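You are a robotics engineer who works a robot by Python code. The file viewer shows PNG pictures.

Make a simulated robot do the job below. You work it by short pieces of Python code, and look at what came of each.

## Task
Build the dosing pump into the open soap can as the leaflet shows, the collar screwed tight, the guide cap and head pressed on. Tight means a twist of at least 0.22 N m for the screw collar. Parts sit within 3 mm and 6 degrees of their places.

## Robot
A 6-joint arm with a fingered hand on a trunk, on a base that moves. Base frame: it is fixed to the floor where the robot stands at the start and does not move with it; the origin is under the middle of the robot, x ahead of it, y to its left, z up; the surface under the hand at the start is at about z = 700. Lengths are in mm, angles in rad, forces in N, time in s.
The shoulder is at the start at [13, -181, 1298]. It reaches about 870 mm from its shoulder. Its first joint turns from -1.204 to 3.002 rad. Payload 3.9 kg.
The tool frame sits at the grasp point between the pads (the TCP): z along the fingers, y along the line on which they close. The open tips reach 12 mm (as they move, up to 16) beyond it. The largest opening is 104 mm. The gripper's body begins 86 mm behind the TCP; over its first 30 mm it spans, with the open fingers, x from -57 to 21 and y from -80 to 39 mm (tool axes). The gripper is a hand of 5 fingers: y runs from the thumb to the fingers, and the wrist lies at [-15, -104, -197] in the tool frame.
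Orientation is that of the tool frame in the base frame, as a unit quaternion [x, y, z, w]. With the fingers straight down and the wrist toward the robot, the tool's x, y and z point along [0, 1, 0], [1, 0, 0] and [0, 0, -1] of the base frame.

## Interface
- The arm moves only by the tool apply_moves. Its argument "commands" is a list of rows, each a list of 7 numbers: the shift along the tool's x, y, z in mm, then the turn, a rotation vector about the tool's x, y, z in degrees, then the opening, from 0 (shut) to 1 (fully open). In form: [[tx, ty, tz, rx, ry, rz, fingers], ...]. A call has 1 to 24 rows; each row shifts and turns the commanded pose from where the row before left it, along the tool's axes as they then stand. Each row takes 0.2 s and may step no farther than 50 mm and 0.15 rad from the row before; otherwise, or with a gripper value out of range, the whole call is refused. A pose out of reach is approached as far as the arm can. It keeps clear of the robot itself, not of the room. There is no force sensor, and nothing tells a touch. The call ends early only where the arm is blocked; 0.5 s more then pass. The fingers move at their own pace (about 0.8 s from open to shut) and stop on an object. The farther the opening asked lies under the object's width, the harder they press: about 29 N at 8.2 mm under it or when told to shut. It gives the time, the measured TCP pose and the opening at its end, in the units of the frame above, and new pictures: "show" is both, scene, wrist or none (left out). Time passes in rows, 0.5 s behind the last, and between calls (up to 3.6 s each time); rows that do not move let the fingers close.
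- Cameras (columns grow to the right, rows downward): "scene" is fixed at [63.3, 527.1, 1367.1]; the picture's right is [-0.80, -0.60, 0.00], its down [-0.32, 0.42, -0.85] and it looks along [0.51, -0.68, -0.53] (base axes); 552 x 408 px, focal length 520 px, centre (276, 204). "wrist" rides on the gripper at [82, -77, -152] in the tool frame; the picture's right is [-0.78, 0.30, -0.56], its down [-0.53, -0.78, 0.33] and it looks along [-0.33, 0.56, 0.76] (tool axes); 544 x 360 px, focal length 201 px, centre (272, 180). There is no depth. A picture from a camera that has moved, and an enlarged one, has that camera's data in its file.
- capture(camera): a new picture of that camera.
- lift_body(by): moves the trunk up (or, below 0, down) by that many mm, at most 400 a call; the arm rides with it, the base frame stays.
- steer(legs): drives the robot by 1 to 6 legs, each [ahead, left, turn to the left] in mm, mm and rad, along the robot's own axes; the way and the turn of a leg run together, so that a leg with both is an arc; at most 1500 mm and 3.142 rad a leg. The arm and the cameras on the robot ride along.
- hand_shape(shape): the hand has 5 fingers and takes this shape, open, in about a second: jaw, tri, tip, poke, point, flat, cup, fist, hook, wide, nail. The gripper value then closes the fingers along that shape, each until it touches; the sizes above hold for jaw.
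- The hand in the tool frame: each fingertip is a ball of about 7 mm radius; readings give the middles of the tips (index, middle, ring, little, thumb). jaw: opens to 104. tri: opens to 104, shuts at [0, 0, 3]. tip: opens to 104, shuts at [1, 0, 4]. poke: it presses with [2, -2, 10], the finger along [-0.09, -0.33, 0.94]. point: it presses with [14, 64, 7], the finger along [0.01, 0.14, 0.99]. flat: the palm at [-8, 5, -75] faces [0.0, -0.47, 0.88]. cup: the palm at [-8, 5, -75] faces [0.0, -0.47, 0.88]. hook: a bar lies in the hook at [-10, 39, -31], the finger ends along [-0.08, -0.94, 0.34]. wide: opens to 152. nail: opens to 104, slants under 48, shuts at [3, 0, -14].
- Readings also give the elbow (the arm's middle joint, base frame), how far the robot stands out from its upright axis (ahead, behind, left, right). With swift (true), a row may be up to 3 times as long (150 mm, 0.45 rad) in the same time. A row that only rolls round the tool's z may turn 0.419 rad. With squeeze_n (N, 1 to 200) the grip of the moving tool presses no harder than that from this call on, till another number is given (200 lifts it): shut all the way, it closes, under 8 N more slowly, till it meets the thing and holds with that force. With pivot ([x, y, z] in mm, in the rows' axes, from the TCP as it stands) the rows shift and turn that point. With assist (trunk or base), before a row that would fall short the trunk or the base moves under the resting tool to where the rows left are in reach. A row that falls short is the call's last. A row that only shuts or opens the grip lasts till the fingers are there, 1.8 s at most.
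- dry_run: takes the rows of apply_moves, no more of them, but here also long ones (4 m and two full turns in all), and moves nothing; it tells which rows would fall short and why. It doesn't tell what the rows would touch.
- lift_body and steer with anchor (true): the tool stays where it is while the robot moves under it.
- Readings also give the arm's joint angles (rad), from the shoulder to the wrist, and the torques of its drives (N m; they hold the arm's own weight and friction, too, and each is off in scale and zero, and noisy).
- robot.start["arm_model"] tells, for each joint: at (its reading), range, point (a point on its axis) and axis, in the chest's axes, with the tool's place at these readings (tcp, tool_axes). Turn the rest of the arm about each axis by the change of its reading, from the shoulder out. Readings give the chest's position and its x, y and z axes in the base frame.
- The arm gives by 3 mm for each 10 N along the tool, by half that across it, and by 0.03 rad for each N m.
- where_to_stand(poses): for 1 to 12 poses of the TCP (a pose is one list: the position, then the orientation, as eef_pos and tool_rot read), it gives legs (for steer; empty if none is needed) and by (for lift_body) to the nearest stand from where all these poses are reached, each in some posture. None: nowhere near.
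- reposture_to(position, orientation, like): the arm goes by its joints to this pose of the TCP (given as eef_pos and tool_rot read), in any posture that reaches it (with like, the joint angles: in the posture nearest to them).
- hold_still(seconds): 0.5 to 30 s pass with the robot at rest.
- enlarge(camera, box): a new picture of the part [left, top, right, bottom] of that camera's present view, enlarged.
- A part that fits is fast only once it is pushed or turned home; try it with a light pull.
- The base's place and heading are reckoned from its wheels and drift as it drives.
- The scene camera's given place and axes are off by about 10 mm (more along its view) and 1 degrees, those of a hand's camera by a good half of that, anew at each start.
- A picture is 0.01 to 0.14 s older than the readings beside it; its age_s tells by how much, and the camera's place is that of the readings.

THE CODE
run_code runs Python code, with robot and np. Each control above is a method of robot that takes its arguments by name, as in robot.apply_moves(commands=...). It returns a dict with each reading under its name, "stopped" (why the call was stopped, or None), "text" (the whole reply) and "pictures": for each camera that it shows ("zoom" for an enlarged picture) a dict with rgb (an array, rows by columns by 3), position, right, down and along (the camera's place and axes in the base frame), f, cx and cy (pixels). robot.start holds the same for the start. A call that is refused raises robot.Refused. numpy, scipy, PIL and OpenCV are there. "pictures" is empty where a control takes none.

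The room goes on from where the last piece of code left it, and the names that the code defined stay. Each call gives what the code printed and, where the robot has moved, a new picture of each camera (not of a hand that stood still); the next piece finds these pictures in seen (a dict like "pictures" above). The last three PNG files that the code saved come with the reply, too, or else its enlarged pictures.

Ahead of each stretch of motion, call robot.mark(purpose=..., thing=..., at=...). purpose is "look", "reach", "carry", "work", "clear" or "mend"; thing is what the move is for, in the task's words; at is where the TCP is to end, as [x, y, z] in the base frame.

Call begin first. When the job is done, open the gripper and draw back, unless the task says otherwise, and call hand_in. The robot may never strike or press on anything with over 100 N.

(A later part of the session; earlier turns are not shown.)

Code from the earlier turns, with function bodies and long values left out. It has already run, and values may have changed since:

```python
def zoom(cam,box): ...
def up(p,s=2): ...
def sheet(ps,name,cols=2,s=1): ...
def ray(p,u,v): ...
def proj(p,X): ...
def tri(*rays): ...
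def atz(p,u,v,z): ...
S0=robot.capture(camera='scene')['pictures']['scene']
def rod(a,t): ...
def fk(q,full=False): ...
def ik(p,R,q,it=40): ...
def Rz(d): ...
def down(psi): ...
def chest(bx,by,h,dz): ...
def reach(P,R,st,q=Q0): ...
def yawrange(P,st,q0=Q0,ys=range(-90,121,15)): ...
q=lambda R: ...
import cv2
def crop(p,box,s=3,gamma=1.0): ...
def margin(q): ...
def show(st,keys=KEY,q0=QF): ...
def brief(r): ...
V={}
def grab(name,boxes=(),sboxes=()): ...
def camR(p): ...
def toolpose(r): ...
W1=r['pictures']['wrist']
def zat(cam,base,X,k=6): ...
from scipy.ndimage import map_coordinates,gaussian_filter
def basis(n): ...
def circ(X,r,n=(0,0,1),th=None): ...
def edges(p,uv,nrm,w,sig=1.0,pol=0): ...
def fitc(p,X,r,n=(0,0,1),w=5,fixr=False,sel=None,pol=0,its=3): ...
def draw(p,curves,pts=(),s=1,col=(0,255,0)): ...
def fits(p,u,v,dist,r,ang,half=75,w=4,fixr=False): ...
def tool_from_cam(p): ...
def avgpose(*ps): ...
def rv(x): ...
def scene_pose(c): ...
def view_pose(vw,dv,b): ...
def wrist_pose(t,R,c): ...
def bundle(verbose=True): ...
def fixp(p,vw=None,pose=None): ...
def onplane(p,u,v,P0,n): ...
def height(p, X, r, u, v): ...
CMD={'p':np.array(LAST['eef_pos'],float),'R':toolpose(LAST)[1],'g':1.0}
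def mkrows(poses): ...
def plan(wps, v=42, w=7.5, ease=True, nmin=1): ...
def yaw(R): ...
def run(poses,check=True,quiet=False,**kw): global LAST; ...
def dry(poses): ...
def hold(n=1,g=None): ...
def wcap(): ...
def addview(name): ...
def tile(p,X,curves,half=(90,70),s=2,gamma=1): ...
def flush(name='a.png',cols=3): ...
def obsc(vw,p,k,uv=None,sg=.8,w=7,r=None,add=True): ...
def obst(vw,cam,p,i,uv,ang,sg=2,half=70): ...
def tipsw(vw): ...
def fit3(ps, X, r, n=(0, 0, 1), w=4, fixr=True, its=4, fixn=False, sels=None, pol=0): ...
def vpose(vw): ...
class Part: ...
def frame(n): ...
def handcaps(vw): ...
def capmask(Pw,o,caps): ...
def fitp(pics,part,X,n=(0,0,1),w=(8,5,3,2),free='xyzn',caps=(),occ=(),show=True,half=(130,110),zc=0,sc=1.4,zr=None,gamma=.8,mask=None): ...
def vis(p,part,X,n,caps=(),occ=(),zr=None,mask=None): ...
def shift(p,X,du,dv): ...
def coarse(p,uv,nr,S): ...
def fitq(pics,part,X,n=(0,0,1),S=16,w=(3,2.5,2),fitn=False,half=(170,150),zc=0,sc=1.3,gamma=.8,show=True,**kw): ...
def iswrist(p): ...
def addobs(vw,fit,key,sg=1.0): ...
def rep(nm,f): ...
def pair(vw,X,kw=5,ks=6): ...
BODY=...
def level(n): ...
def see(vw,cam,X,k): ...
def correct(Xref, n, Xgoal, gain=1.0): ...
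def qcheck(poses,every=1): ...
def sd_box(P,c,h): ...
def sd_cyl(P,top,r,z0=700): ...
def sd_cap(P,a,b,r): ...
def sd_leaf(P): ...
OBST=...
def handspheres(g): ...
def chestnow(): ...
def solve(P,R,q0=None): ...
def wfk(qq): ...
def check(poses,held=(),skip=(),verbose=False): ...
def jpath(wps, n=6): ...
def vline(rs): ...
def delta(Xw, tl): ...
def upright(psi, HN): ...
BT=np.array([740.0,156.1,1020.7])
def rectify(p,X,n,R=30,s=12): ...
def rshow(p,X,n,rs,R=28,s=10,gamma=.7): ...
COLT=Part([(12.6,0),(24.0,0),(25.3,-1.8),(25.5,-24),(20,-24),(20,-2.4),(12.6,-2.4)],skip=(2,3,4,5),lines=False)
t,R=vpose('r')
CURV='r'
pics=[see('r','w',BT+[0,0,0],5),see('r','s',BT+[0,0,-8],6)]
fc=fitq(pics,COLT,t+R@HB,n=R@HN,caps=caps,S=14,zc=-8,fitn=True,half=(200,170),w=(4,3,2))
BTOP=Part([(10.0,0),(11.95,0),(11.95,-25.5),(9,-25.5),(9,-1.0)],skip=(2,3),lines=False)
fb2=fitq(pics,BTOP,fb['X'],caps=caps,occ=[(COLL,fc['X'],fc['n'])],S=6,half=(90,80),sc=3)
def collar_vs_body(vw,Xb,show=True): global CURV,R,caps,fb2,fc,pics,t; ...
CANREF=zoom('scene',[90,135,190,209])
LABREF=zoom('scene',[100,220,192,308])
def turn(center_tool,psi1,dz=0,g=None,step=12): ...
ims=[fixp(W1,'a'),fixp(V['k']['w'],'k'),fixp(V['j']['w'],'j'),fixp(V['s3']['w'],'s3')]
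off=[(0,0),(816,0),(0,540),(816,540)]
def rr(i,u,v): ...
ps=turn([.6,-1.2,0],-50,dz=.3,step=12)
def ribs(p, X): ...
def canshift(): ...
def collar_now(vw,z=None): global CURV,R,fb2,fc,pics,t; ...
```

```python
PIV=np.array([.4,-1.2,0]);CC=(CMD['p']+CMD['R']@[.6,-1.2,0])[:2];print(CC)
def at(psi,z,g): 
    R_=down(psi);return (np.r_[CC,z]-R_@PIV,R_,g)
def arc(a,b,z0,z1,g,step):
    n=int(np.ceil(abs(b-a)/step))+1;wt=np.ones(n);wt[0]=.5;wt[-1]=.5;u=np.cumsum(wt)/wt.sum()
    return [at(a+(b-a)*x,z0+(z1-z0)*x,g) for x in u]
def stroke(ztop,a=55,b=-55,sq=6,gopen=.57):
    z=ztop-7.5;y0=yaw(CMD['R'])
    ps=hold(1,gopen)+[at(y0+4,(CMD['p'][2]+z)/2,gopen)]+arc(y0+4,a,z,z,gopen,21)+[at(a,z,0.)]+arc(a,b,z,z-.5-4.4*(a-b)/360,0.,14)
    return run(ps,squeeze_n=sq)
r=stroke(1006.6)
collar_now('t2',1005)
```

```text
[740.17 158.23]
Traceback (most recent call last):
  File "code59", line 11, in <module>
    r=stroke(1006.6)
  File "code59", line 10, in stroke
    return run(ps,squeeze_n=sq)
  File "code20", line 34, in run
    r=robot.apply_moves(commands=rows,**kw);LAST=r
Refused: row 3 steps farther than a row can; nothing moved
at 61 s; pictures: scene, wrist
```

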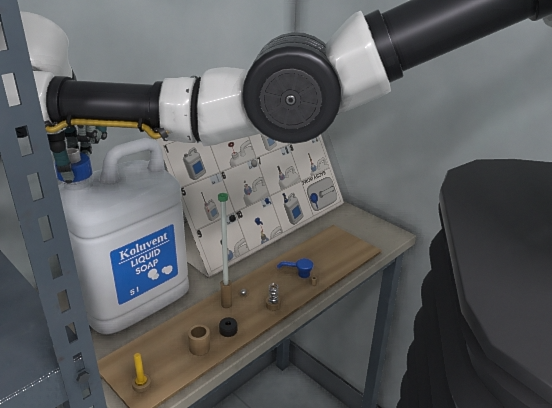

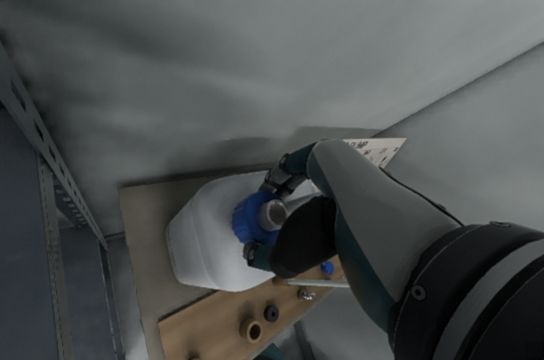

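```python
def stroke(ztop,a=55,b=-55,sq=6,gopen=.57):
    z=ztop-7.5;y0=yaw(CMD['R'])
    ps=hold(1,gopen)+[at(y0+7,z,gopen)]+arc(y0+7,a,z,z,gopen,21)+[at(a,z,0.)]+arc(a,b,z,z-.5-4.4*(a-b)/360,0.,14)
    return run(ps,squeeze_n=sq)
r=stroke(1006.6)
collar_now('t2',1005)
```

```text
t 67.3 cmd [740.53 157.01 997.26] err [ 2.07 -2.81  0.14] rot err [-0.36  0.01 -0.2 ] yaw -55.2 gap 41.6 stopped None
 tips [9.0, 26.4, 4.1] [-9.2, 25.9, 4.8] [-0.9, -32.5, 3.0] q [1.066, -0.093, 0.0, 0.421, -0.702, -1.491, 1.6] tau [30.79, -2.69, -0.19, 6.51, -0.55, 0.62, 0.14] chest [18.8, 74.0, 1345.8]
cam-tool [-0.42  0.11 -0.94] view-cmd [ 1.86 -2.76 -0.32]
body [ 739.52  155.82 1020.95] tilt [0. 0.] miss [0.46 0.46] res 0.23
collar [ 740.03  155.55 1004.94] tilt [-0.19 -0.1 ] miss [0.41 0.41] res 0.23
 in hand [-1.22 -2.35 -8.02] body-collar [-0.52  0.26 16.01]
can shift px (handle, label L, label R) [(0, 0, 0.84), (0, 0, 1.0), (0, 0, 1.0)]
at 67 s; pictures: scene, wrist, a.png
```

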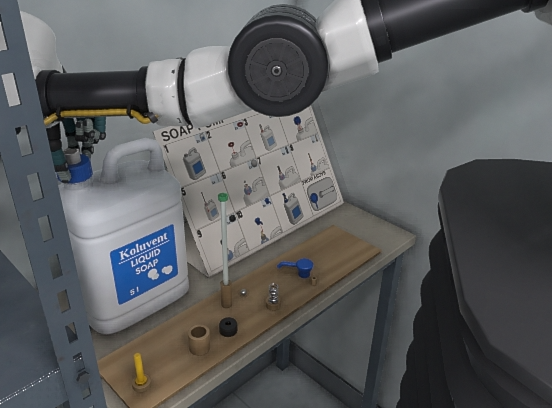

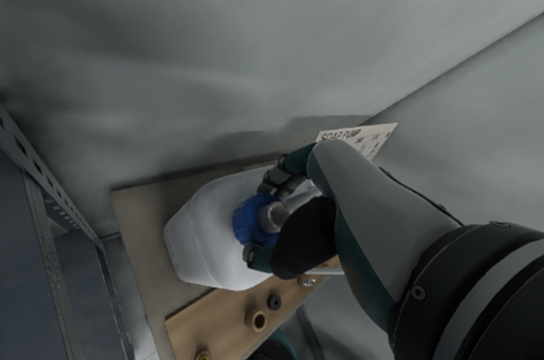

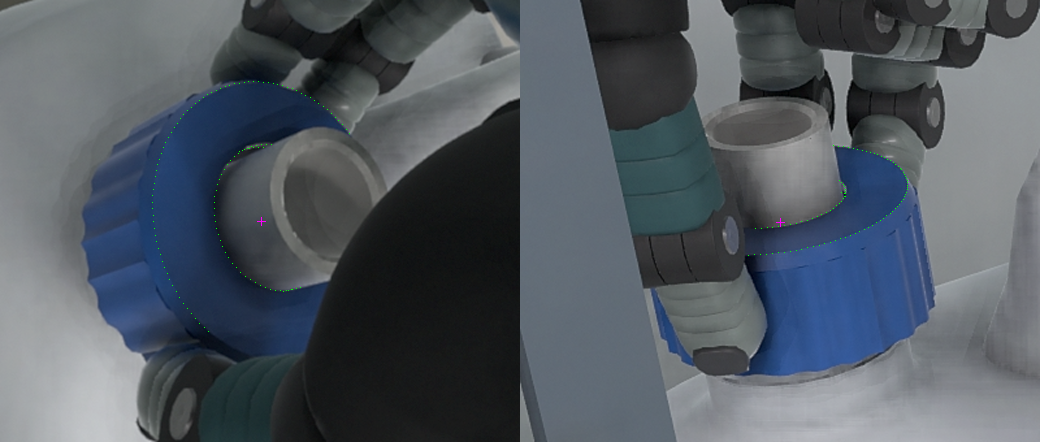

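```python
def stroke(ztop,a=55,b=-53,sq=6,gopen=.57):
    z=ztop-7.5;y0=yaw(CMD['R'])
    ps=hold(1,gopen)+[at(y0+7,z,gopen)]+arc(y0+7,a,z,z,gopen,21)+[at(a,z,0.)]+arc(a,b,z,z-.3-6*(a-b)/360,0.,14)
    return run(ps,squeeze_n=sq)
for k in ('t3','t4'):
    z0=fc['X'][2];d0=(fb2['X']-fc['X'])[2]
    r=stroke(z0+.3)
    collar_now(k,z0-1.7)
    if (fb2['X']-fc['X'])[2]-d0<1.4: print('short stroke');break
```

```text
t 72.9 cmd [740.58 157.03 995.64] err [ 2.52 -2.63  1.16] rot err [-0.36 -0.36 -0.28] yaw -53.3 gap 41.3 stopped None
 tips [9.0, 26.4, 4.1] [-9.2, 25.9, 4.8] [-0.9, -32.5, 3.0] q [1.03, -0.093, 0.0, 0.485, -0.703, -1.487, 1.555] tau [30.56, -3.1, -0.42, 6.83, -0.47, 0.98, 0.19] chest [18.1, 75.2, 1346.4]
cam-tool [-0.56  1.29 -1.36] view-cmd [ 2.24 -1.98  0.48]
body [ 740.12  155.72 1020.48] tilt [0. 0.] miss [0.75 0.75] res 0.25
collar [ 740.66  155.52 1002.8 ] tilt [-0.09  0.15] miss [0.76 0.76] res 0.21
 in hand [-1.43 -1.62 -6.7 ] body-collar [-0.54  0.2  17.68]
can shift px (handle, label L, label R) [(0, 0, 0.88), (0, 0, 1.0), (0, 0, 1.0)]
t 78.6 cmd [740.58 157.03 993.5 ] err [ 1.62 -5.23  0.9 ] rot err [-0.29 -0.22 -0.02] yaw -53.0 gap 42.0 stopped None
 tips [9.0, 26.4, 4.1] [-8.7, 24.5, 3.3] [-0.9, -32.5, 3.0] q [1.026, -0.091, 0.0, 0.489, -0.703, -1.485, 1.552] tau [29.51, -2.45, -0.12, 6.26, -0.42, 0.68, 0.12] chest [18.4, 75.3, 1346.4]
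cam-tool [ 1.61  2.87 -0.58] view-cmd [ 2.43 -3.79  0.61]
body [ 740.68  154.99 1020.51] tilt [0. 0.] miss [0.21 0.21] res 0.25
collar [ 741.32  154.68 1001.17] tilt [-0.28  0.05] miss [0.25 0.25] res 0.19
 in hand [-0.47 -2.13 -7.08] body-collar [-0.63  0.3  19.34]
can shift px (handle, label L, label R) [(0, 0, 0.88), (0, 0, 1.0), (0, 0, 1.0)]
at 79 s; pictures: scene, wrist, a.png
```

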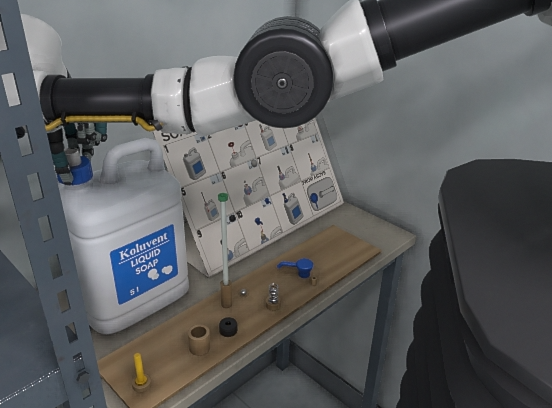

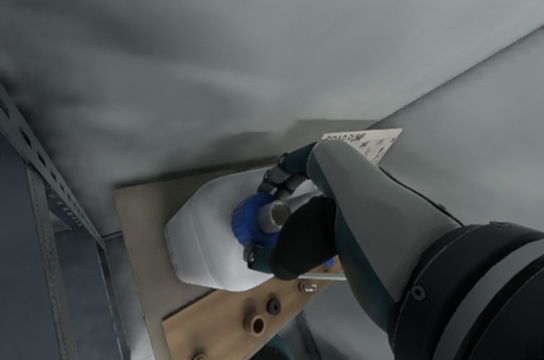

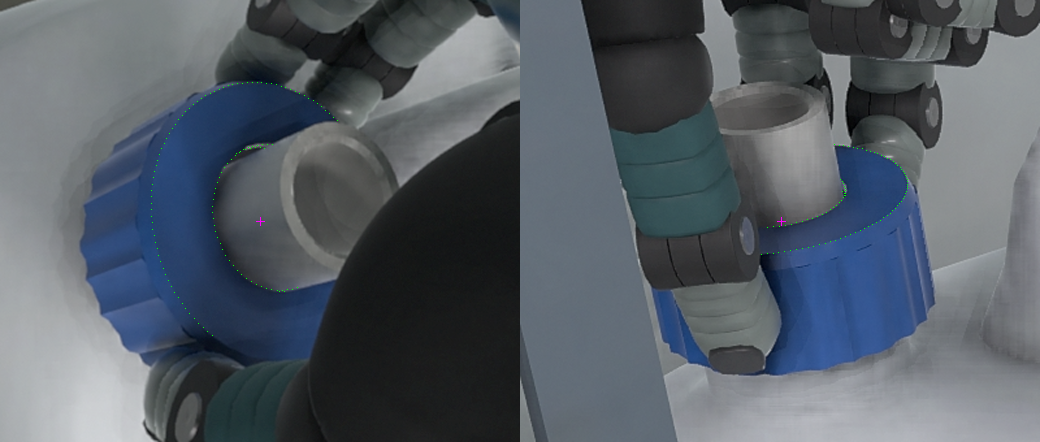

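```python
z0=fc['X'][2]
r=stroke(z0+.5)
collar_now('t5',z0-1.7)
```

```text
t 84.5 cmd [740.58 157.03 992.07] err [ 1.82 -3.53  0.43] rot err [-0.25 -0.33 -0.02] yaw -53.0 gap 42.7 stopped None
 tips [9.0, 26.4, 4.1] [-9.0, 25.9, 3.8] [-1.9, -33.4, 3.0] q [1.026, -0.091, 0.0, 0.48, -0.703, -1.478, 1.557] tau [29.78, -2.05, -0.59, 6.64, -0.76, 0.72, 0.16] chest [18.0, 75.7, 1346.4]
cam-tool [ 0.16  1.79 -1.01] view-cmd [ 1.91 -2.63 -0.08]
body [ 740.08  155.69 1020.57] tilt [0. 0.] miss [0.62 0.62] res 0.24
collar [740.71 155.4  999.67] tilt [-0.21  0.06] miss [0.67 0.67] res 0.21
 in hand [-0.79 -1.81 -7.68] body-collar [-0.63  0.29 20.91]
can shift px (handle, label L, label R) [(0, 0, 0.89), (0, 0, 1.0), (0, 0, 1.0)]
at 84 s; pictures: scene, wrist, a.png
```

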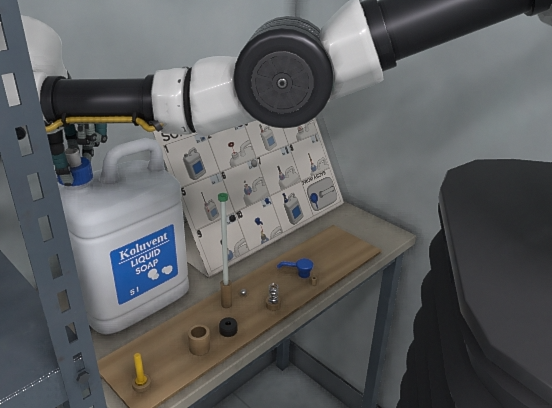

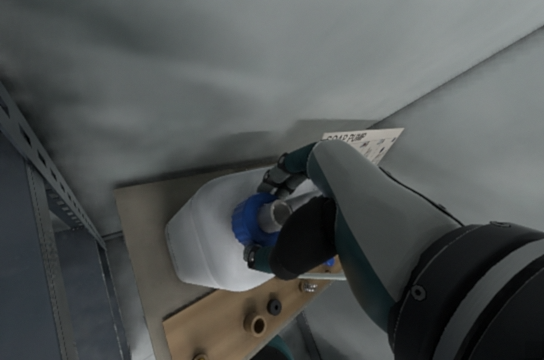

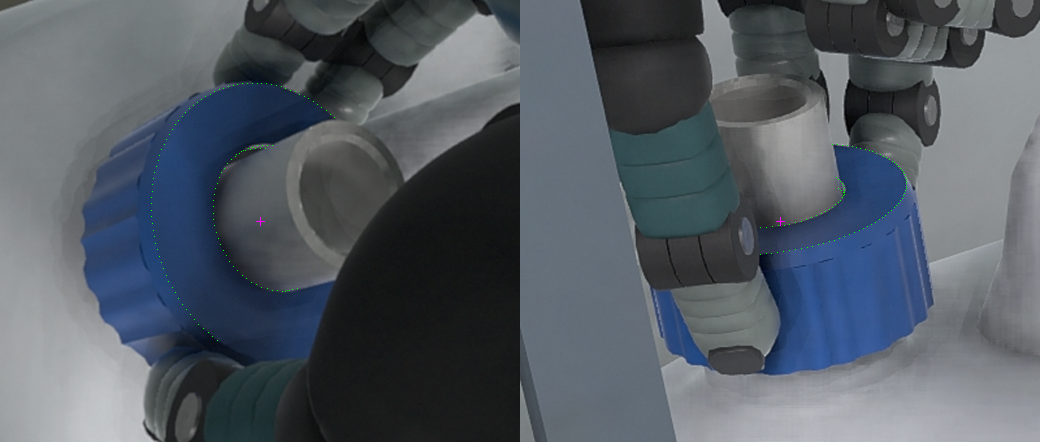

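```python
z0=fc['X'][2];d0=(fb2['X']-fc['X'])[2]
r=stroke(z0+.5,b=-5)
collar_now('t6',z0-1.)
d1=(fb2['X']-fc['X'])[2]
if d1-d0>.7:
    r=run(arc(-5,-53,CMD['p'][2],CMD['p'][2]-.8,0.,14))
    collar_now('t7',z0-1.7)
```

```text
t 89.7 cmd [741.33 157.72 991.37] err [ 1.17 -2.82 -0.17] rot err [-0.01 -0.32  0.22] yaw -4.8 gap 42.1 stopped None
 tips [7.6, 26.1, 4.5] [-9.0, 25.9, 3.8] [-0.6, -33.4, 3.5] q [0.731, -0.017, 0.0, 1.1, -0.374, -1.283, 0.595] tau [27.53, 0.07, -0.25, 7.12, -0.66, 1.05, 0.16] chest [19.2, 75.7, 1346.0]
cam-tool [ 0.91  1.92 -0.81] view-cmd [ 1.62 -1.87 -0.57]
body [ 739.66  156.13 1020.91] tilt [0. 0.] miss [0.85 0.85] res 0.23
collar [740.12 155.75 999.16] tilt [-0.07 -0.3 ] miss [0.76 0.76] res 0.2
 in hand [-0.33 -2.78 -8.38] body-collar [-0.45  0.38 21.75]
can shift px (handle, label L, label R) [(0, 0, 0.94), (0, 0, 1.0), (0, 0, 1.0)]
t 91.0 cmd [740.58 157.03 990.57] err [ 2.02 -4.03 -1.17] rot err [-0.22 -0.07 -0.06] yaw -53.1 gap 41.8 stopped None
 tips [7.6, 26.1, 4.5] [-9.0, 25.9, 3.8] [-0.6, -33.4, 3.5] q [1.04, -0.089, 0.0, 0.447, -0.698, -1.468, 1.567] tau [30.97, -1.71, 0.05, 7.04, -0.74, 1.35, 0.3] chest [16.9, 73.3, 1346.1]
cam-tool [-0.62  2.13 -0.87] view-cmd [ 1.71 -2.96 -1.6 ]
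body [ 739.84  155.99 1020.59] tilt [0. 0.] miss [0.8 0.8] res 0.25
collar [740.39 155.6  998.17] tilt [-0.12 -0.19] miss [0.76 0.76] res 0.24
 in hand [-0.61 -2.34 -9.21] body-collar [-0.55  0.39 22.42]
can shift px (handle, label L, label R) [(0, 0, 0.88), (0, 0, 1.0), (0, 0, 1.0)]
at 91 s; pictures: scene, wrist, a.png
```

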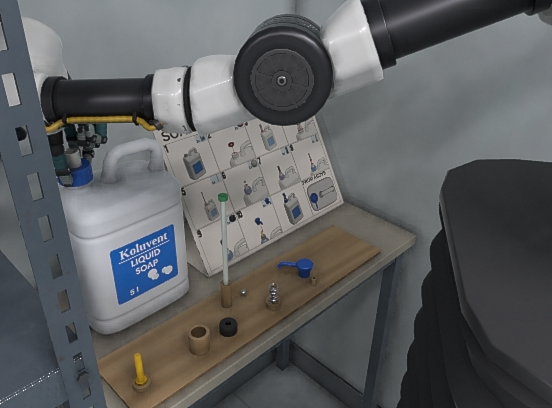

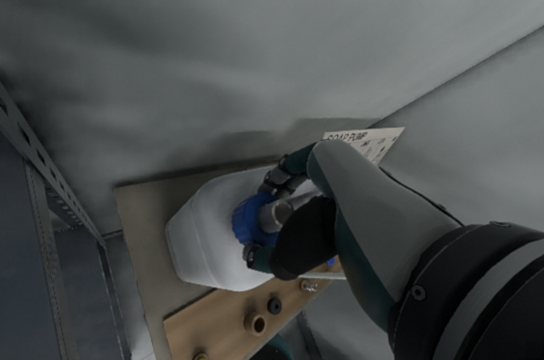

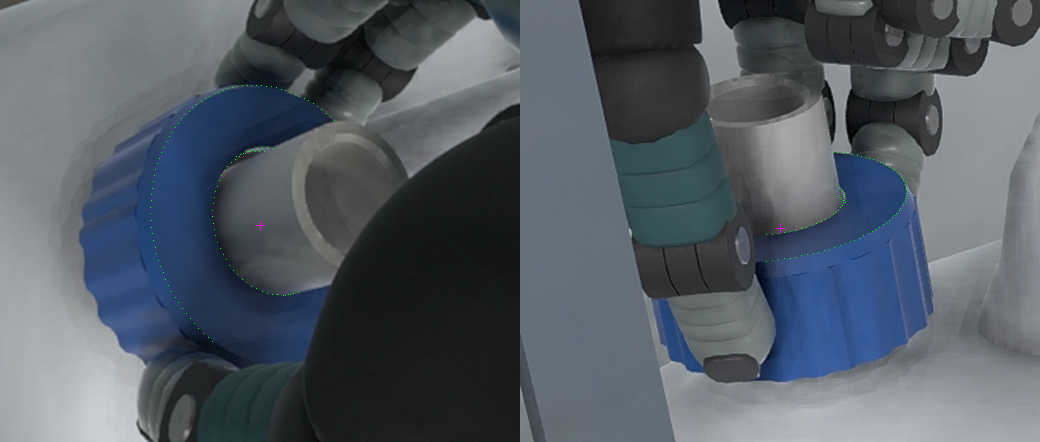

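```python
def ribimg():
    p=fixp(zat('scene',fixp(S0),BT+[0,0,-30],6));X=np.array([740.2,155.7,ZC])
    return ribs(p,X)
def ribphase(img):
    g=img[70:220].mean((0,2));g=g-gaussian_filter(g,40);az=np.arange(85,215,.25);m=(az>120)&(az<195)
    out=[]
    for N in (16,18,20,22,24): c=(g[m]*np.exp(-1j*N*np.radians(az[m]))).mean();out.append((N,round(abs(c),2),round(-np.degrees(np.angle(c))/N,1)))
    return out
z=fc['X'][2]-7.0;y0=yaw(CMD['R']);ZC=fc['X'][2]
r=run(hold(1,.57)+[at(y0+7,z,.57)]+arc(y0+7,55,z,z,.57,21)+[at(55,z,0.)],squeeze_n=8)
RI=[ribimg()];print(ribphase(RI[-1]))
r=run(arc(55,30,z,z-.5,0.,12))
RI.append(ribimg());print(ribphase(RI[-1]))
collar_now('t8',ZC-.3)
sheet([{'rgb':255*(x/255)**.6} for x in RI],'b.png',1)
```

```text
t 95.4 cmd [741.19 158.98 991.17] err [ 2.31 -1.78  0.23] rot err [-0.22  0.07 -0.17] yaw 54.8 gap 41.2 stopped None
 tips [9.1, 24.9, 4.0] [-7.9, 25.2, 3.7] [-0.2, -33.6, 2.1] q [0.798, 0.187, 0.0, 1.091, 0.463, -1.337, -0.536] tau [26.97, 1.5, -0.08, 6.69, -0.42, 0.64, 0.06] chest [18.9, 75.5, 1346.7]
[(16, np.float64(0.72), np.float64(-1.8)), (18, np.float64(0.53), np.float64(1.8)), (20, np.float64(1.49), np.float64(0.4)), (22, np.float64(1.67), np.float64(-2.1)), (24, np.float64(0.97), np.float64(-5.1))]
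t 96.6 cmd [741.41 158.48 990.67] err [ 1.99 -2.08 -1.77] rot err [0.11 0.2  0.16] yaw 30.2 gap 40.9 stopped None
 tips [9.1, 24.9, 4.0] [-7.9, 25.2, 3.7] [0.4, -33.0, 3.2] q [0.717, 0.106, 0.0, 1.196, 0.131, -1.267, -0.072] tau [26.3, 0.69, -0.14, 6.96, -0.57, 0.61, 0.05] chest [18.5, 75.6, 1346.7]
[(16, np.float64(0.95), np.float64(7.6)), (18, np.float64(0.26), np.float64(-9.2)), (20, np.float64(1.5), np.float64(-7.6)), (22, np.float64(1.83), np.float64(7.7)), (24, np.float64(0.73), np.float64(5.1))]
cam-tool [0.63 0.69 0.73] view-cmd [ 2.3  -1.74 -1.4 ]
body [ 738.26  156.4  1021.96] tilt [0. 0.] miss [0.22 0.22] res 0.23
collar [739.5  155.55 998.76] tilt [0.05 0.04] miss [0.29 0.29] res 0.23
 in hand [ 1.12 -4.25 -9.49] body-collar [-1.24  0.85 23.2 ]
can shift px (handle, label L, label R) [(0, 0, 0.82), (0, 0, 1.0), (0, 0, 1.0)]
at 97 s; pictures: scene, wrist, a.png, b.png
```

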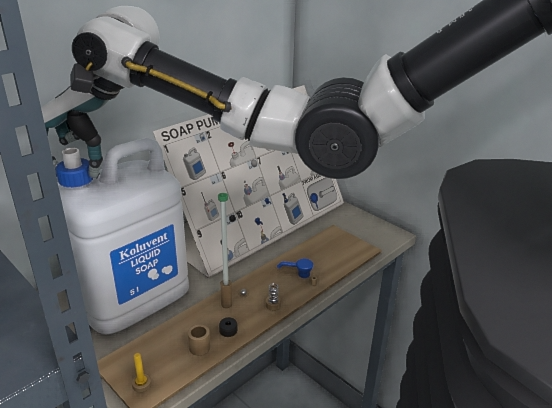

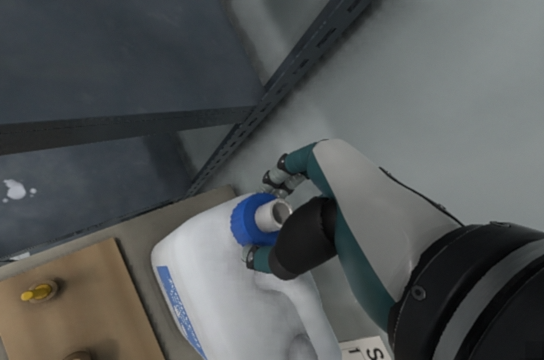

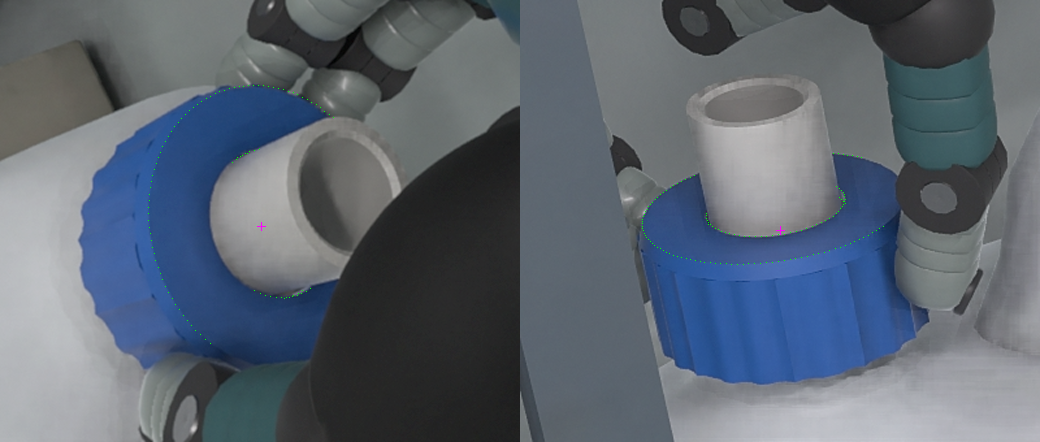

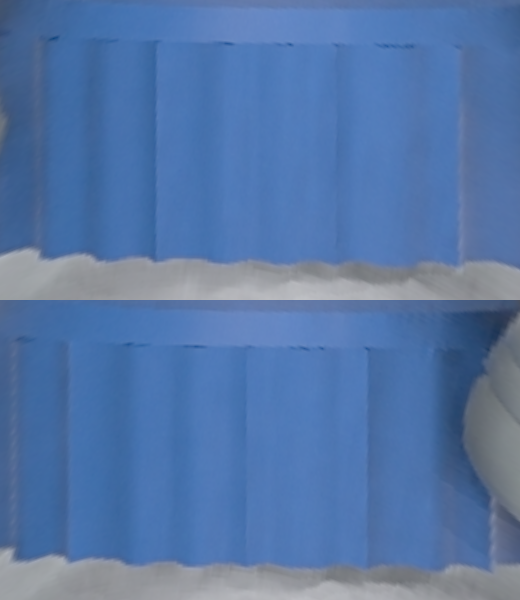

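```python
def ribshift(a,b,lo=-40,hi=6):
    def prof(x):
        g=np.median(x[70:215],0);ok=(g[:,2]-g[:,0]>25)&(g[:,2]>1.5*g[:,0]);d=np.gradient(gaussian_filter(g.mean(1),1.2));d-=gaussian_filter(d,8)
        ok=gaussian_filter(ok*1.,3)>.97;return np.clip(d,-1.5,1.5)*ok,ok
    (pa,oa),(pb,ob)=prof(a),prof(b);sc=[]
    for s in range(lo*4,hi*4):
        qa=np.roll(pa,s);m=np.roll(oa,s)&ob
        if s<0:m[s:]=False
        else:m[:s]=False
        sc.append((round(float((qa*pb)[m].sum()/np.sqrt((qa[m]**2).sum()*(pb[m]**2).sum()+1e-9)),2),s/4))
    sc.sort(reverse=True);out=[]
    for c,s in sc:
        if all(abs(s-o[1])>3 for o in out): out.append((c,s))
        if len(out)==3:break
    return out
print(ribshift(RI[0],RI[1]))
r=run(arc(30,5,CMD['p'][2],CMD['p'][2]-.3,0.,12))
RI.append(ribimg());print(ribshift(RI[-2],RI[-1]))
collar_now('t9',ZC-.6)
sheet([{'rgb':255*(x/255)**.6} for x in RI[-2:]],'b.png',1)
```

```text
[(0.25, -36.5), (0.24, -21.75), (0.18, -6.5)]
t 97.6 cmd [741.4  157.93 990.37] err [ 2.2  -2.33 -1.27] rot err [-0.01  0.16  0.27] yaw 5.3 gap 40.5 stopped None
 tips [9.1, 24.9, 4.0] [-8.9, 25.6, 4.0] [0.4, -33.0, 3.2] q [0.716, 0.014, 0.0, 1.147, -0.237, -1.264, 0.401] tau [26.72, -0.8, -0.14, 7.06, -0.48, 0.65, 0.1] chest [18.8, 75.5, 1346.7]
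[(0.42, -25.5), (0.22, 3.5), (0.16, -4.25)]
cam-tool [0.76 0.3  0.22] view-cmd [ 2.57 -2.18 -1.16]
body [ 739.48  156.19 1021.18] tilt [0. 0.] miss [0.7 0.7] res 0.25
collar [740.08 155.62 997.85] tilt [ 0.06 -0.24] miss [0.57 0.57] res 0.23
 in hand [ 0.24 -3.91 -8.64] body-collar [-0.6   0.58 23.33]
can shift px (handle, label L, label R) [(0, 0, 0.9), (0, 0, 1.0), (0, 0, 1.0)]
at 98 s; pictures: scene, wrist, a.png, b.png
```

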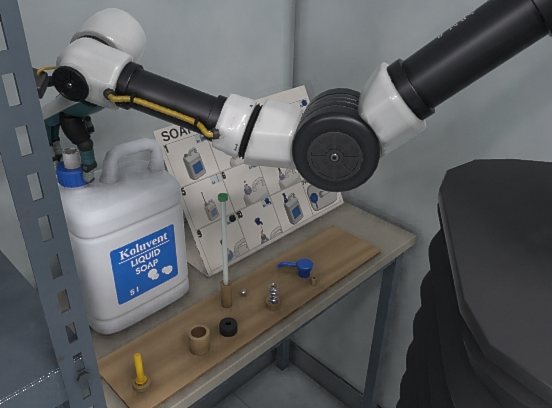

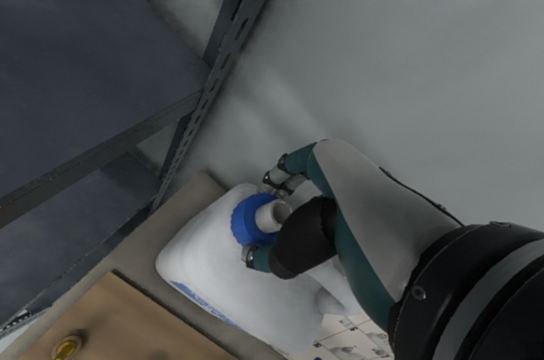

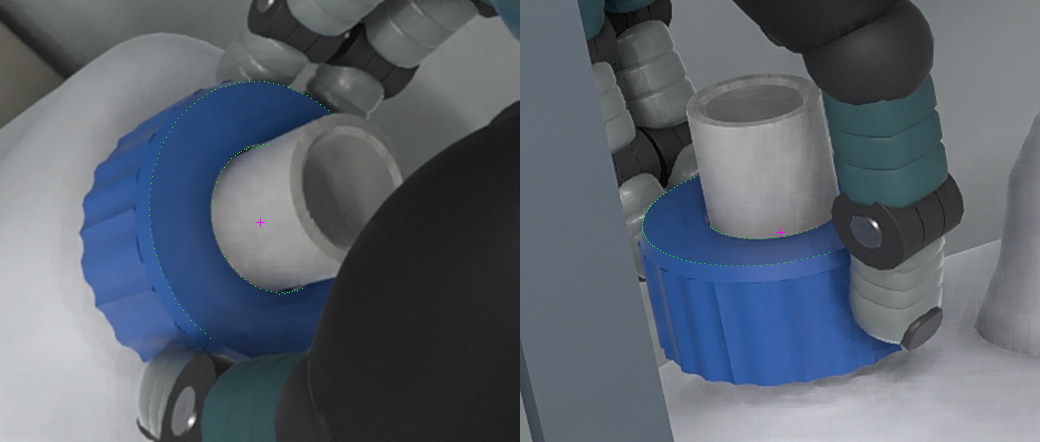

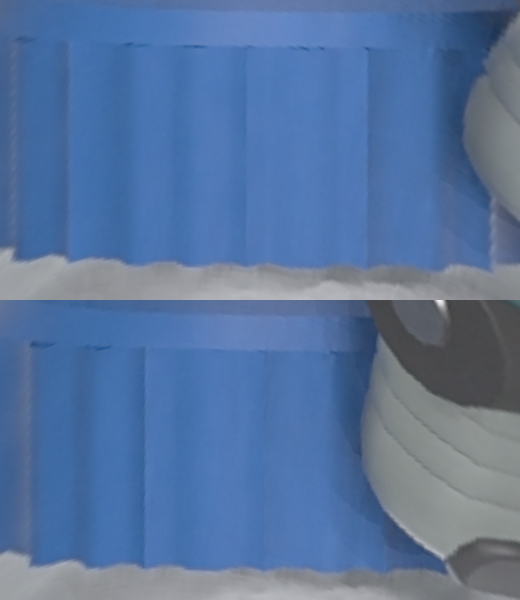

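```python
WB=[215,175,305,255]
WI=[zoom('wrist',WB)]
r=run(arc(5,-20,CMD['p'][2],CMD['p'][2]-.2,0.,12))
RI.append(ribimg());print(ribshift(RI[-2],RI[-1]));WI.append(zoom('wrist',WB))
collar_now('t10',ZC-1.0)
sheet([{'rgb':255*(x/255)**.6} for x in RI[-2:]]+[crop(p,(0,0,544,360),1,.6) for p in WI[-2:]],'a.png',2)
```

```text
t 98.8 cmd [741.16 157.44 990.17] err [ 0.84 -4.44 -0.67] rot err [-0.35 -0.1   0.05] yaw -19.9 gap 39.9 stopped None
 tips [9.1, 24.9, 4.0] [-8.9, 25.6, 4.0] [0.4, -33.0, 3.2] q [0.785, -0.054, 0.0, 0.965, -0.543, -1.333, 0.89] tau [28.41, -2.02, -0.14, 6.99, -0.67, 0.79, 0.14] chest [18.7, 75.6, 1346.7]
[(0.55, 4.5), (0.42, -25.5), (0.18, -38.0)]
cam-tool [ 0.45  1.08 -0.69] view-cmd [ 1.06 -3.9  -1.01]
body [ 738.47  156.15 1021.65] tilt [0. 0.] miss [0.21 0.21] res 0.23
collar [738.98 155.74 998.1 ] tilt [ 0.17 -0.29] miss [0.04 0.04] res 0.25
 in hand [ 0.92 -3.76 -8.97] body-collar [-0.51  0.41 23.54]
can shift px (handle, label L, label R) [(0, 0, 0.89), (0, 0, 1.0), (0, 0, 1.0)]
at 99 s; pictures: scene, wrist, a.png
```

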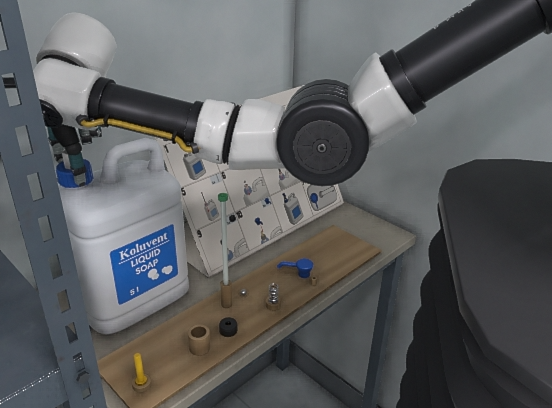

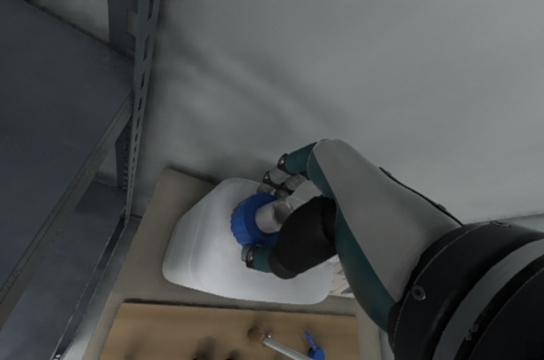

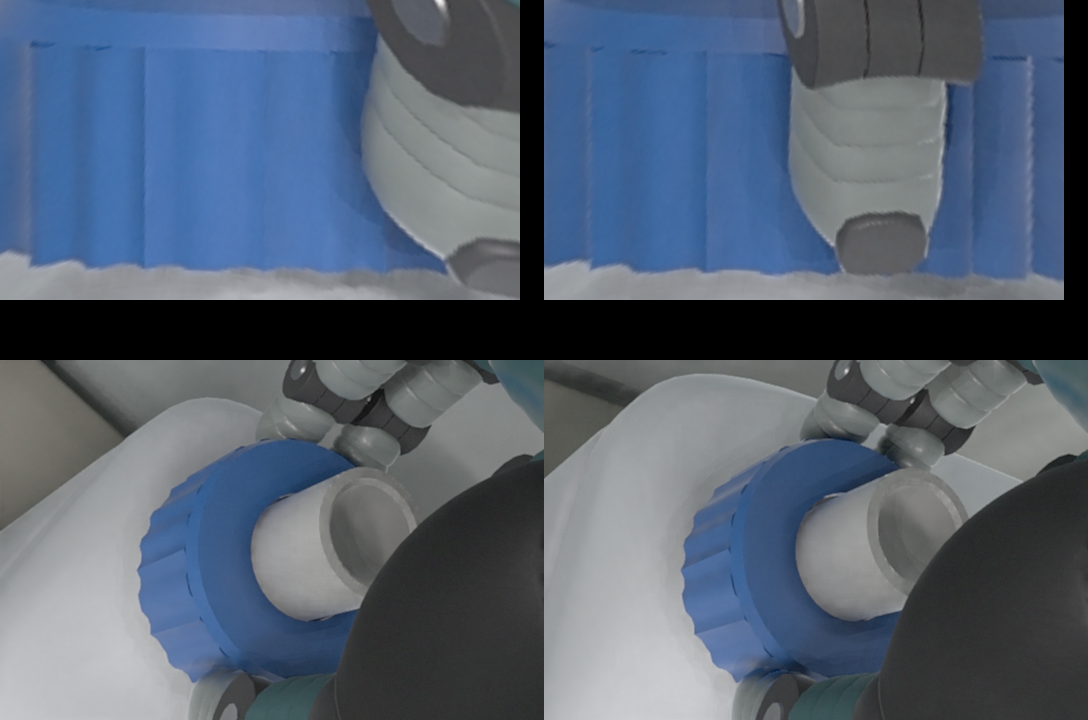

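```python
def tstep(psi,vw,dz=-.3,**kw):
    r=run(arc(yaw(CMD['R']),psi,CMD['p'][2],CMD['p'][2]+dz,0.,12),**kw)
    RI.append(ribimg());print(ribshift(RI[-2],RI[-1]));WI.append(zoom('wrist',WB))
    collar_now(vw,fc['X'][2]-.3)
    sheet([{'rgb':255*(x/255)**.6} for x in RI[-2:]]+[crop(p,(0,0,544,360),1,.6) for p in WI[-2:]],'a.png',2)
tstep(-47,'t11')
```

```text
t 100.0 cmd [740.7  157.08 989.87] err [ 1.   -4.58 -0.87] rot err [-0.4   0.09  0.18] yaw -46.8 gap 39.9 stopped None
 tips [9.1, 24.9, 4.0] [-8.9, 25.6, 4.0] [-0.1, -32.4, 2.4] q [0.97, -0.086, 0.0, 0.583, -0.693, -1.452, 1.429] tau [30.03, -2.4, -0.07, 7.42, -0.85, 1.17, 0.28] chest [18.0, 74.0, 1345.8]
[(0.45, 4.5), (0.42, -26.75), (0.37, -35.25)]
cam-tool [ 0.61  2.2  -1.67] view-cmd [ 1.31 -3.48 -1.7 ]
body [ 738.96  156.32 1021.07] tilt [0. 0.] miss [0.62 0.62] res 0.21
collar [739.45 155.93 997.33] tilt [-0.09 -0.43] miss [0.5 0.5] res 0.24
 in hand [-0.32 -3.41 -9.17] body-collar [-0.48  0.39 23.75]
can shift px (handle, label L, label R) [(0, 0, 0.84), (0, 0, 1.0), (0, 0, 1.0)]
at 100 s; pictures: scene, wrist, a.png
```

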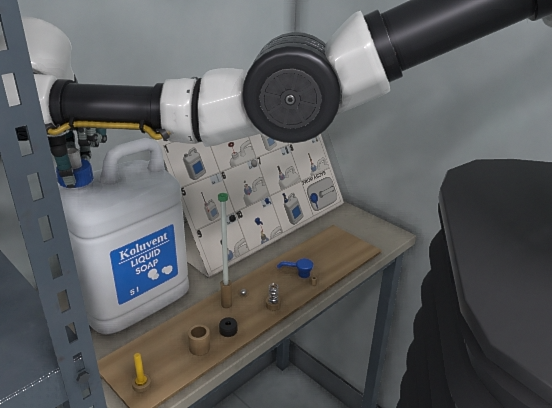

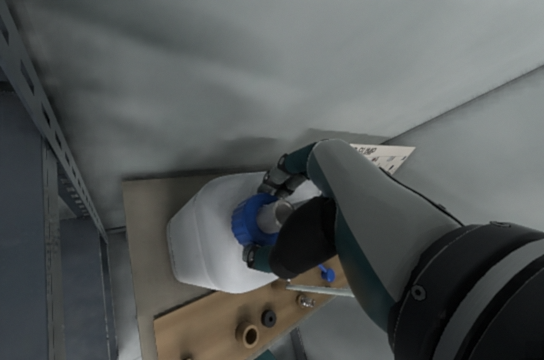

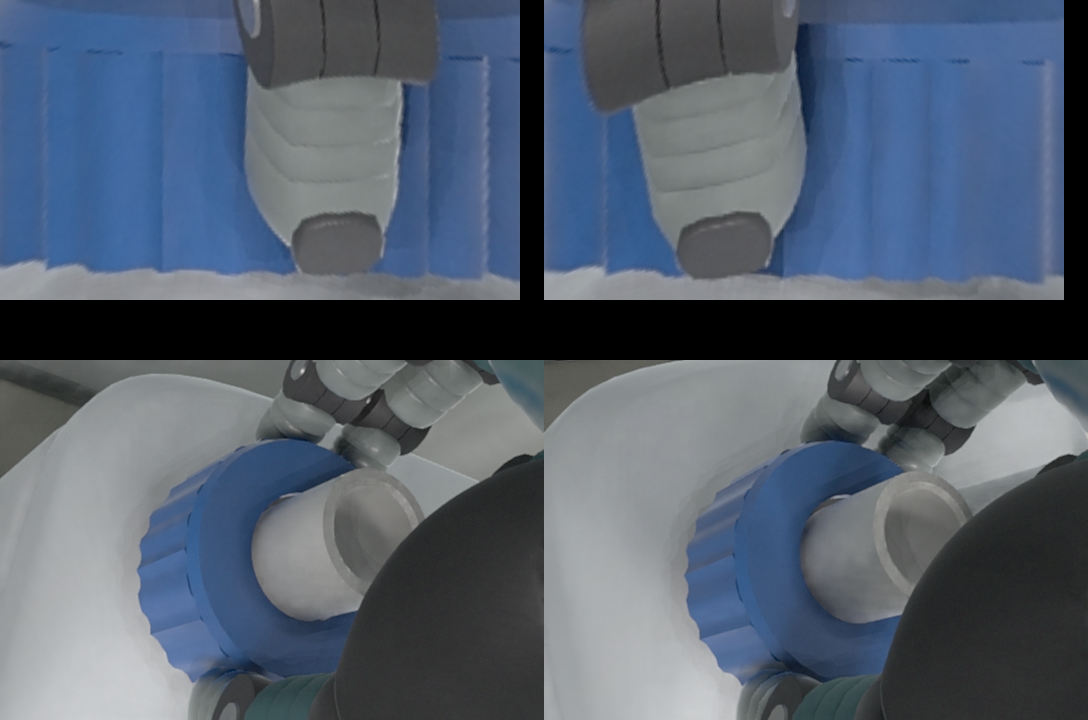

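```python
z=fc['X'][2]-6.0;y0=yaw(CMD['R']);ZC=fc['X'][2]
r=run(hold(1,.57)+[at(y0+7,z,.57)]+arc(y0+7,55,z,z,.57,21)+[at(55,z,0.)],squeeze_n=8)
RI=[ribimg()];WI=[zoom('wrist',WB)]
tstep(30,'t12')
```

```text
t 104.4 cmd [741.19 158.98 991.33] err [ 2.51 -2.18  0.17] rot err [-0.03 -0.11 -0.17] yaw 54.8 gap 41.8 stopped None
 tips [9.1, 24.9, 4.0] [-8.9, 25.6, 4.0] [0.1, -33.1, 2.7] q [0.794, 0.19, 0.0, 1.1, 0.468, -1.339, -0.536] tau [26.94, 2.4, -0.1, 6.98, -0.39, 0.57, -0.09] chest [20.0, 74.7, 1346.2]
t 105.6 cmd [741.41 158.48 991.03] err [ 2.69 -2.38 -0.03] rot err [ 0.1  -0.06  0.41] yaw 30.4 gap 40.9 stopped None
 tips [9.1, 24.9, 4.0] [-8.9, 25.6, 4.0] [-4.0, -33.6, 3.0] q [0.716, 0.108, 0.0, 1.201, 0.131, -1.269, -0.072] tau [22.82, 0.77, -0.1, 6.29, -0.51, 0.18, 0.29] chest [20.0, 74.7, 1346.2]
[(0.82, -7.0), (0.28, -21.75), (0.25, -29.25)]
cam-tool [-1.    0.96 -1.43] view-cmd [ 2.19 -1.9  -0.74]
body [ 737.7   156.66 1022.1 ] tilt [0. 0.] miss [0.2 0.2] res 0.24
collar [739.1  155.77 997.66] tilt [ 0.11 -0.04] miss [0.22 0.22] res 0.24
 in hand [ 1.59 -4.27 -7.39] body-collar [-1.4   0.89 24.44]
can shift px (handle, label L, label R) [(0, 0, 0.82), (0, 0, 1.0), (0, 0, 1.0)]
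at 106 s; pictures: scene, wrist, a.png
```

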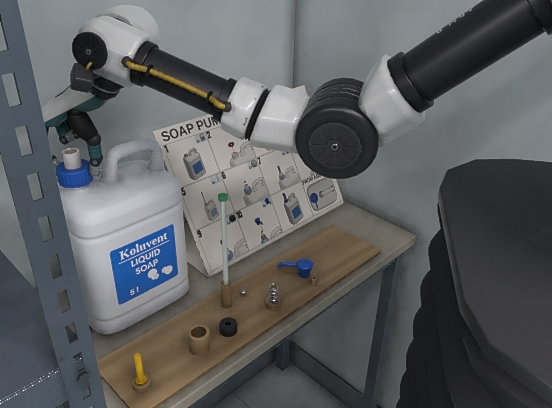

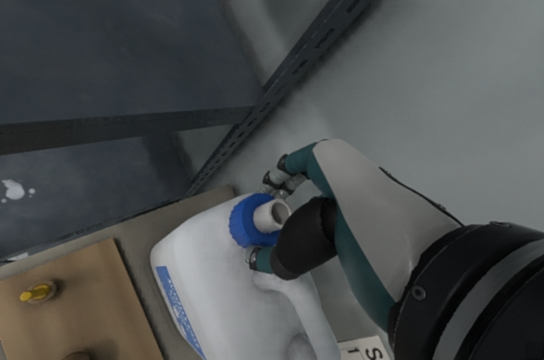

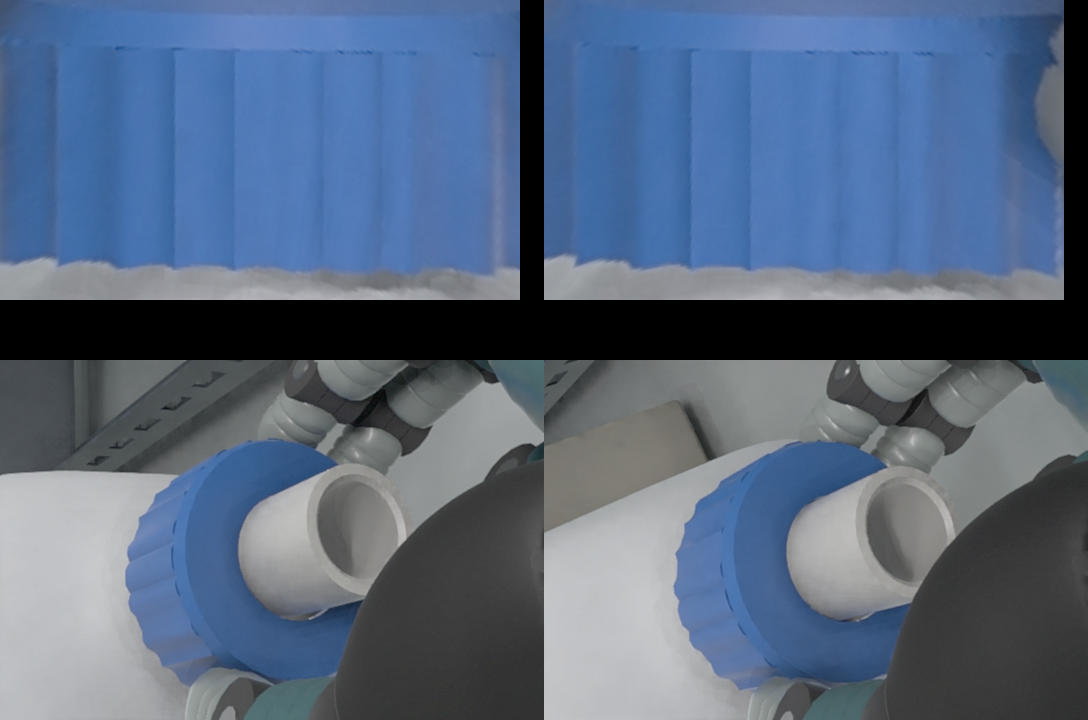

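```python
r=run(hold(2,0.),squeeze_n=18)
tstep(15,'t13',dz=.3)
```

```text
t 106.5 cmd [741.41 158.48 991.03] err [ 2.69 -4.18  0.27] rot err [-0.02 -0.26  0.51] yaw 30.5 gap 37.6 stopped None
 tips [9.9, 24.4, 4.1] [-8.7, 23.9, 3.4] [-2.0, -32.6, 3.1] q [0.714, 0.108, 0.0, 1.203, 0.129, -1.267, -0.075] tau [23.12, -0.06, -0.06, 6.39, -0.33, 0.08, 0.35] chest [19.2, 73.4, 1346.0]
t 107.4 cmd [741.44 158.15 991.33] err [ 2.96 -3.65 -1.63] rot err [-0.05 -0.25  1.01] yaw 16.0 gap 35.4 stopped None
 tips [11.3, 23.0, 3.7] [-8.7, 23.9, 3.4] [-5.8, -31.8, 2.8] q [0.703, 0.054, 0.0, 1.19, -0.084, -1.253, 0.195] tau [25.28, -0.56, -0.23, 6.72, -0.46, 0.45, 0.64] chest [19.0, 73.5, 1346.0]
[(0.87, -6.0), (0.25, -20.75), (0.15, -38.75)]
cam-tool [-0.22  0.89 -0.38] view-cmd [ 2.86 -3.21 -1.82]
body [ 737.76  156.92 1022.  ] tilt [0. 0.] miss [0.43 0.43] res 0.22
collar [739.37 155.79 997.44] tilt [0.08 0.09] miss [0.4 0.4] res 0.18
 in hand [ 2.17 -4.46 -7.95] body-collar [-1.61  1.13 24.56]
can shift px (handle, label L, label R) [(0, 0, 0.83), (0, 0, 1.0), (0, 0, 1.0)]
at 107 s; pictures: scene, wrist, a.png
```

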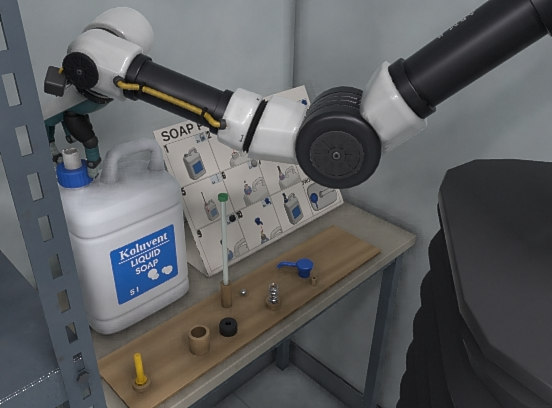

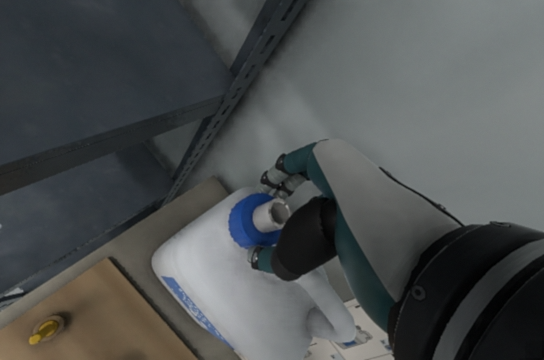

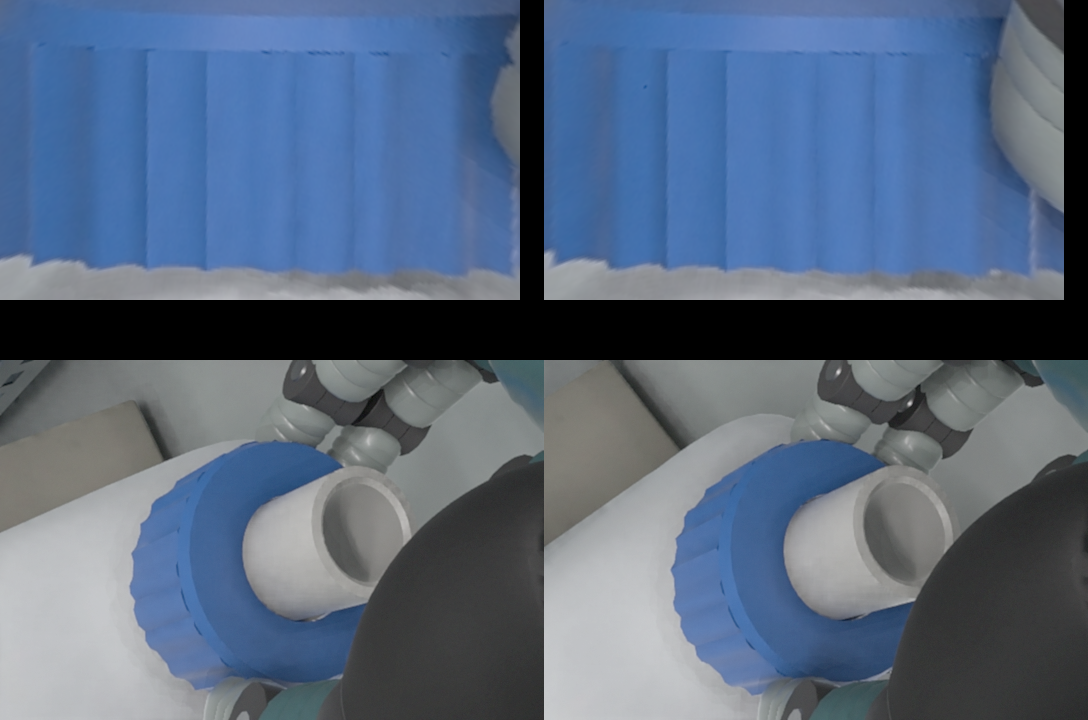

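```python
def tilted(psi,tilt,az=20): # fingers leaning toward azimuth az
    return rv(np.radians(tilt)*np.array([np.sin(np.radians(az)),-np.cos(np.radians(az)),0]))@down(psi)
print(tilted(20,10)[:,2])
QT=np.array([-0.08,0.4,0,2.05,0.2,-1.33,0.35])
for P_ in [(580,2,937),(580,2,1000),(580,10,1100),(590,25,1200),(600,40,1270),(650,85,1275),(700,125,1275),(739.5,156,1268),(739.5,156,1200)]:
    s=str(P_).ljust(20)
    for psi,tl in [(10,0),(30,0),(45,0),(30,6),(30,12),(45,12)]:
        qq,e=solve(P_,tilted(psi,tl),QT);m=margin(qq);s+=' | %5.2f %3d%s'%(m[0],m[1],'!' if e else ' ')
    print(s)
```

```text
[ 0.16  0.06 -0.98]
(580, 2, 937)        |  0.52  91  |  0.50  84  |  0.53  82  |  0.48  85  |  0.46  87  |  0.47  82 
(580, 2, 1000)       |  0.39  71  |  0.37  63  |  0.40  60  |  0.34  60  |  0.32  60  |  0.34  54 
(580, 10, 1100)      |  0.11  50  |  0.24  41  |  0.28  37  |  0.19  34  |  0.15  26  |  0.19   5!
(590, 25, 1200)      |  0.00  54! |  0.00  42  |  0.20  44  |  0.16  36  |  0.13  28  |  0.17  18 
(600, 40, 1270)      |  0.00  69! |  0.00  57! |  0.00  58! |  0.00  48! |  0.00  40! |  0.20  41 
(650, 85, 1275)      |  0.00  98! |  0.00  86! |  0.00  84! |  0.00  78! |  0.01  71  |  0.06  71 
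(700, 125, 1275)     |  0.04 120  |  0.03 109  |  0.02 102  |  0.09 106  |  0.16 102  |  0.15  99 
(739.5, 156, 1268)   |  0.21 108  |  0.19 103  |  0.18  94  |  0.24 114  |  0.31 120  |  0.29 114 
(739.5, 156, 1200)   |  0.30 114  |  0.28 110  |  0.27 101  |  0.35 120  |  0.42 122  |  0.40 119
at 107 s; pictures: none, as the robot has not moved
```

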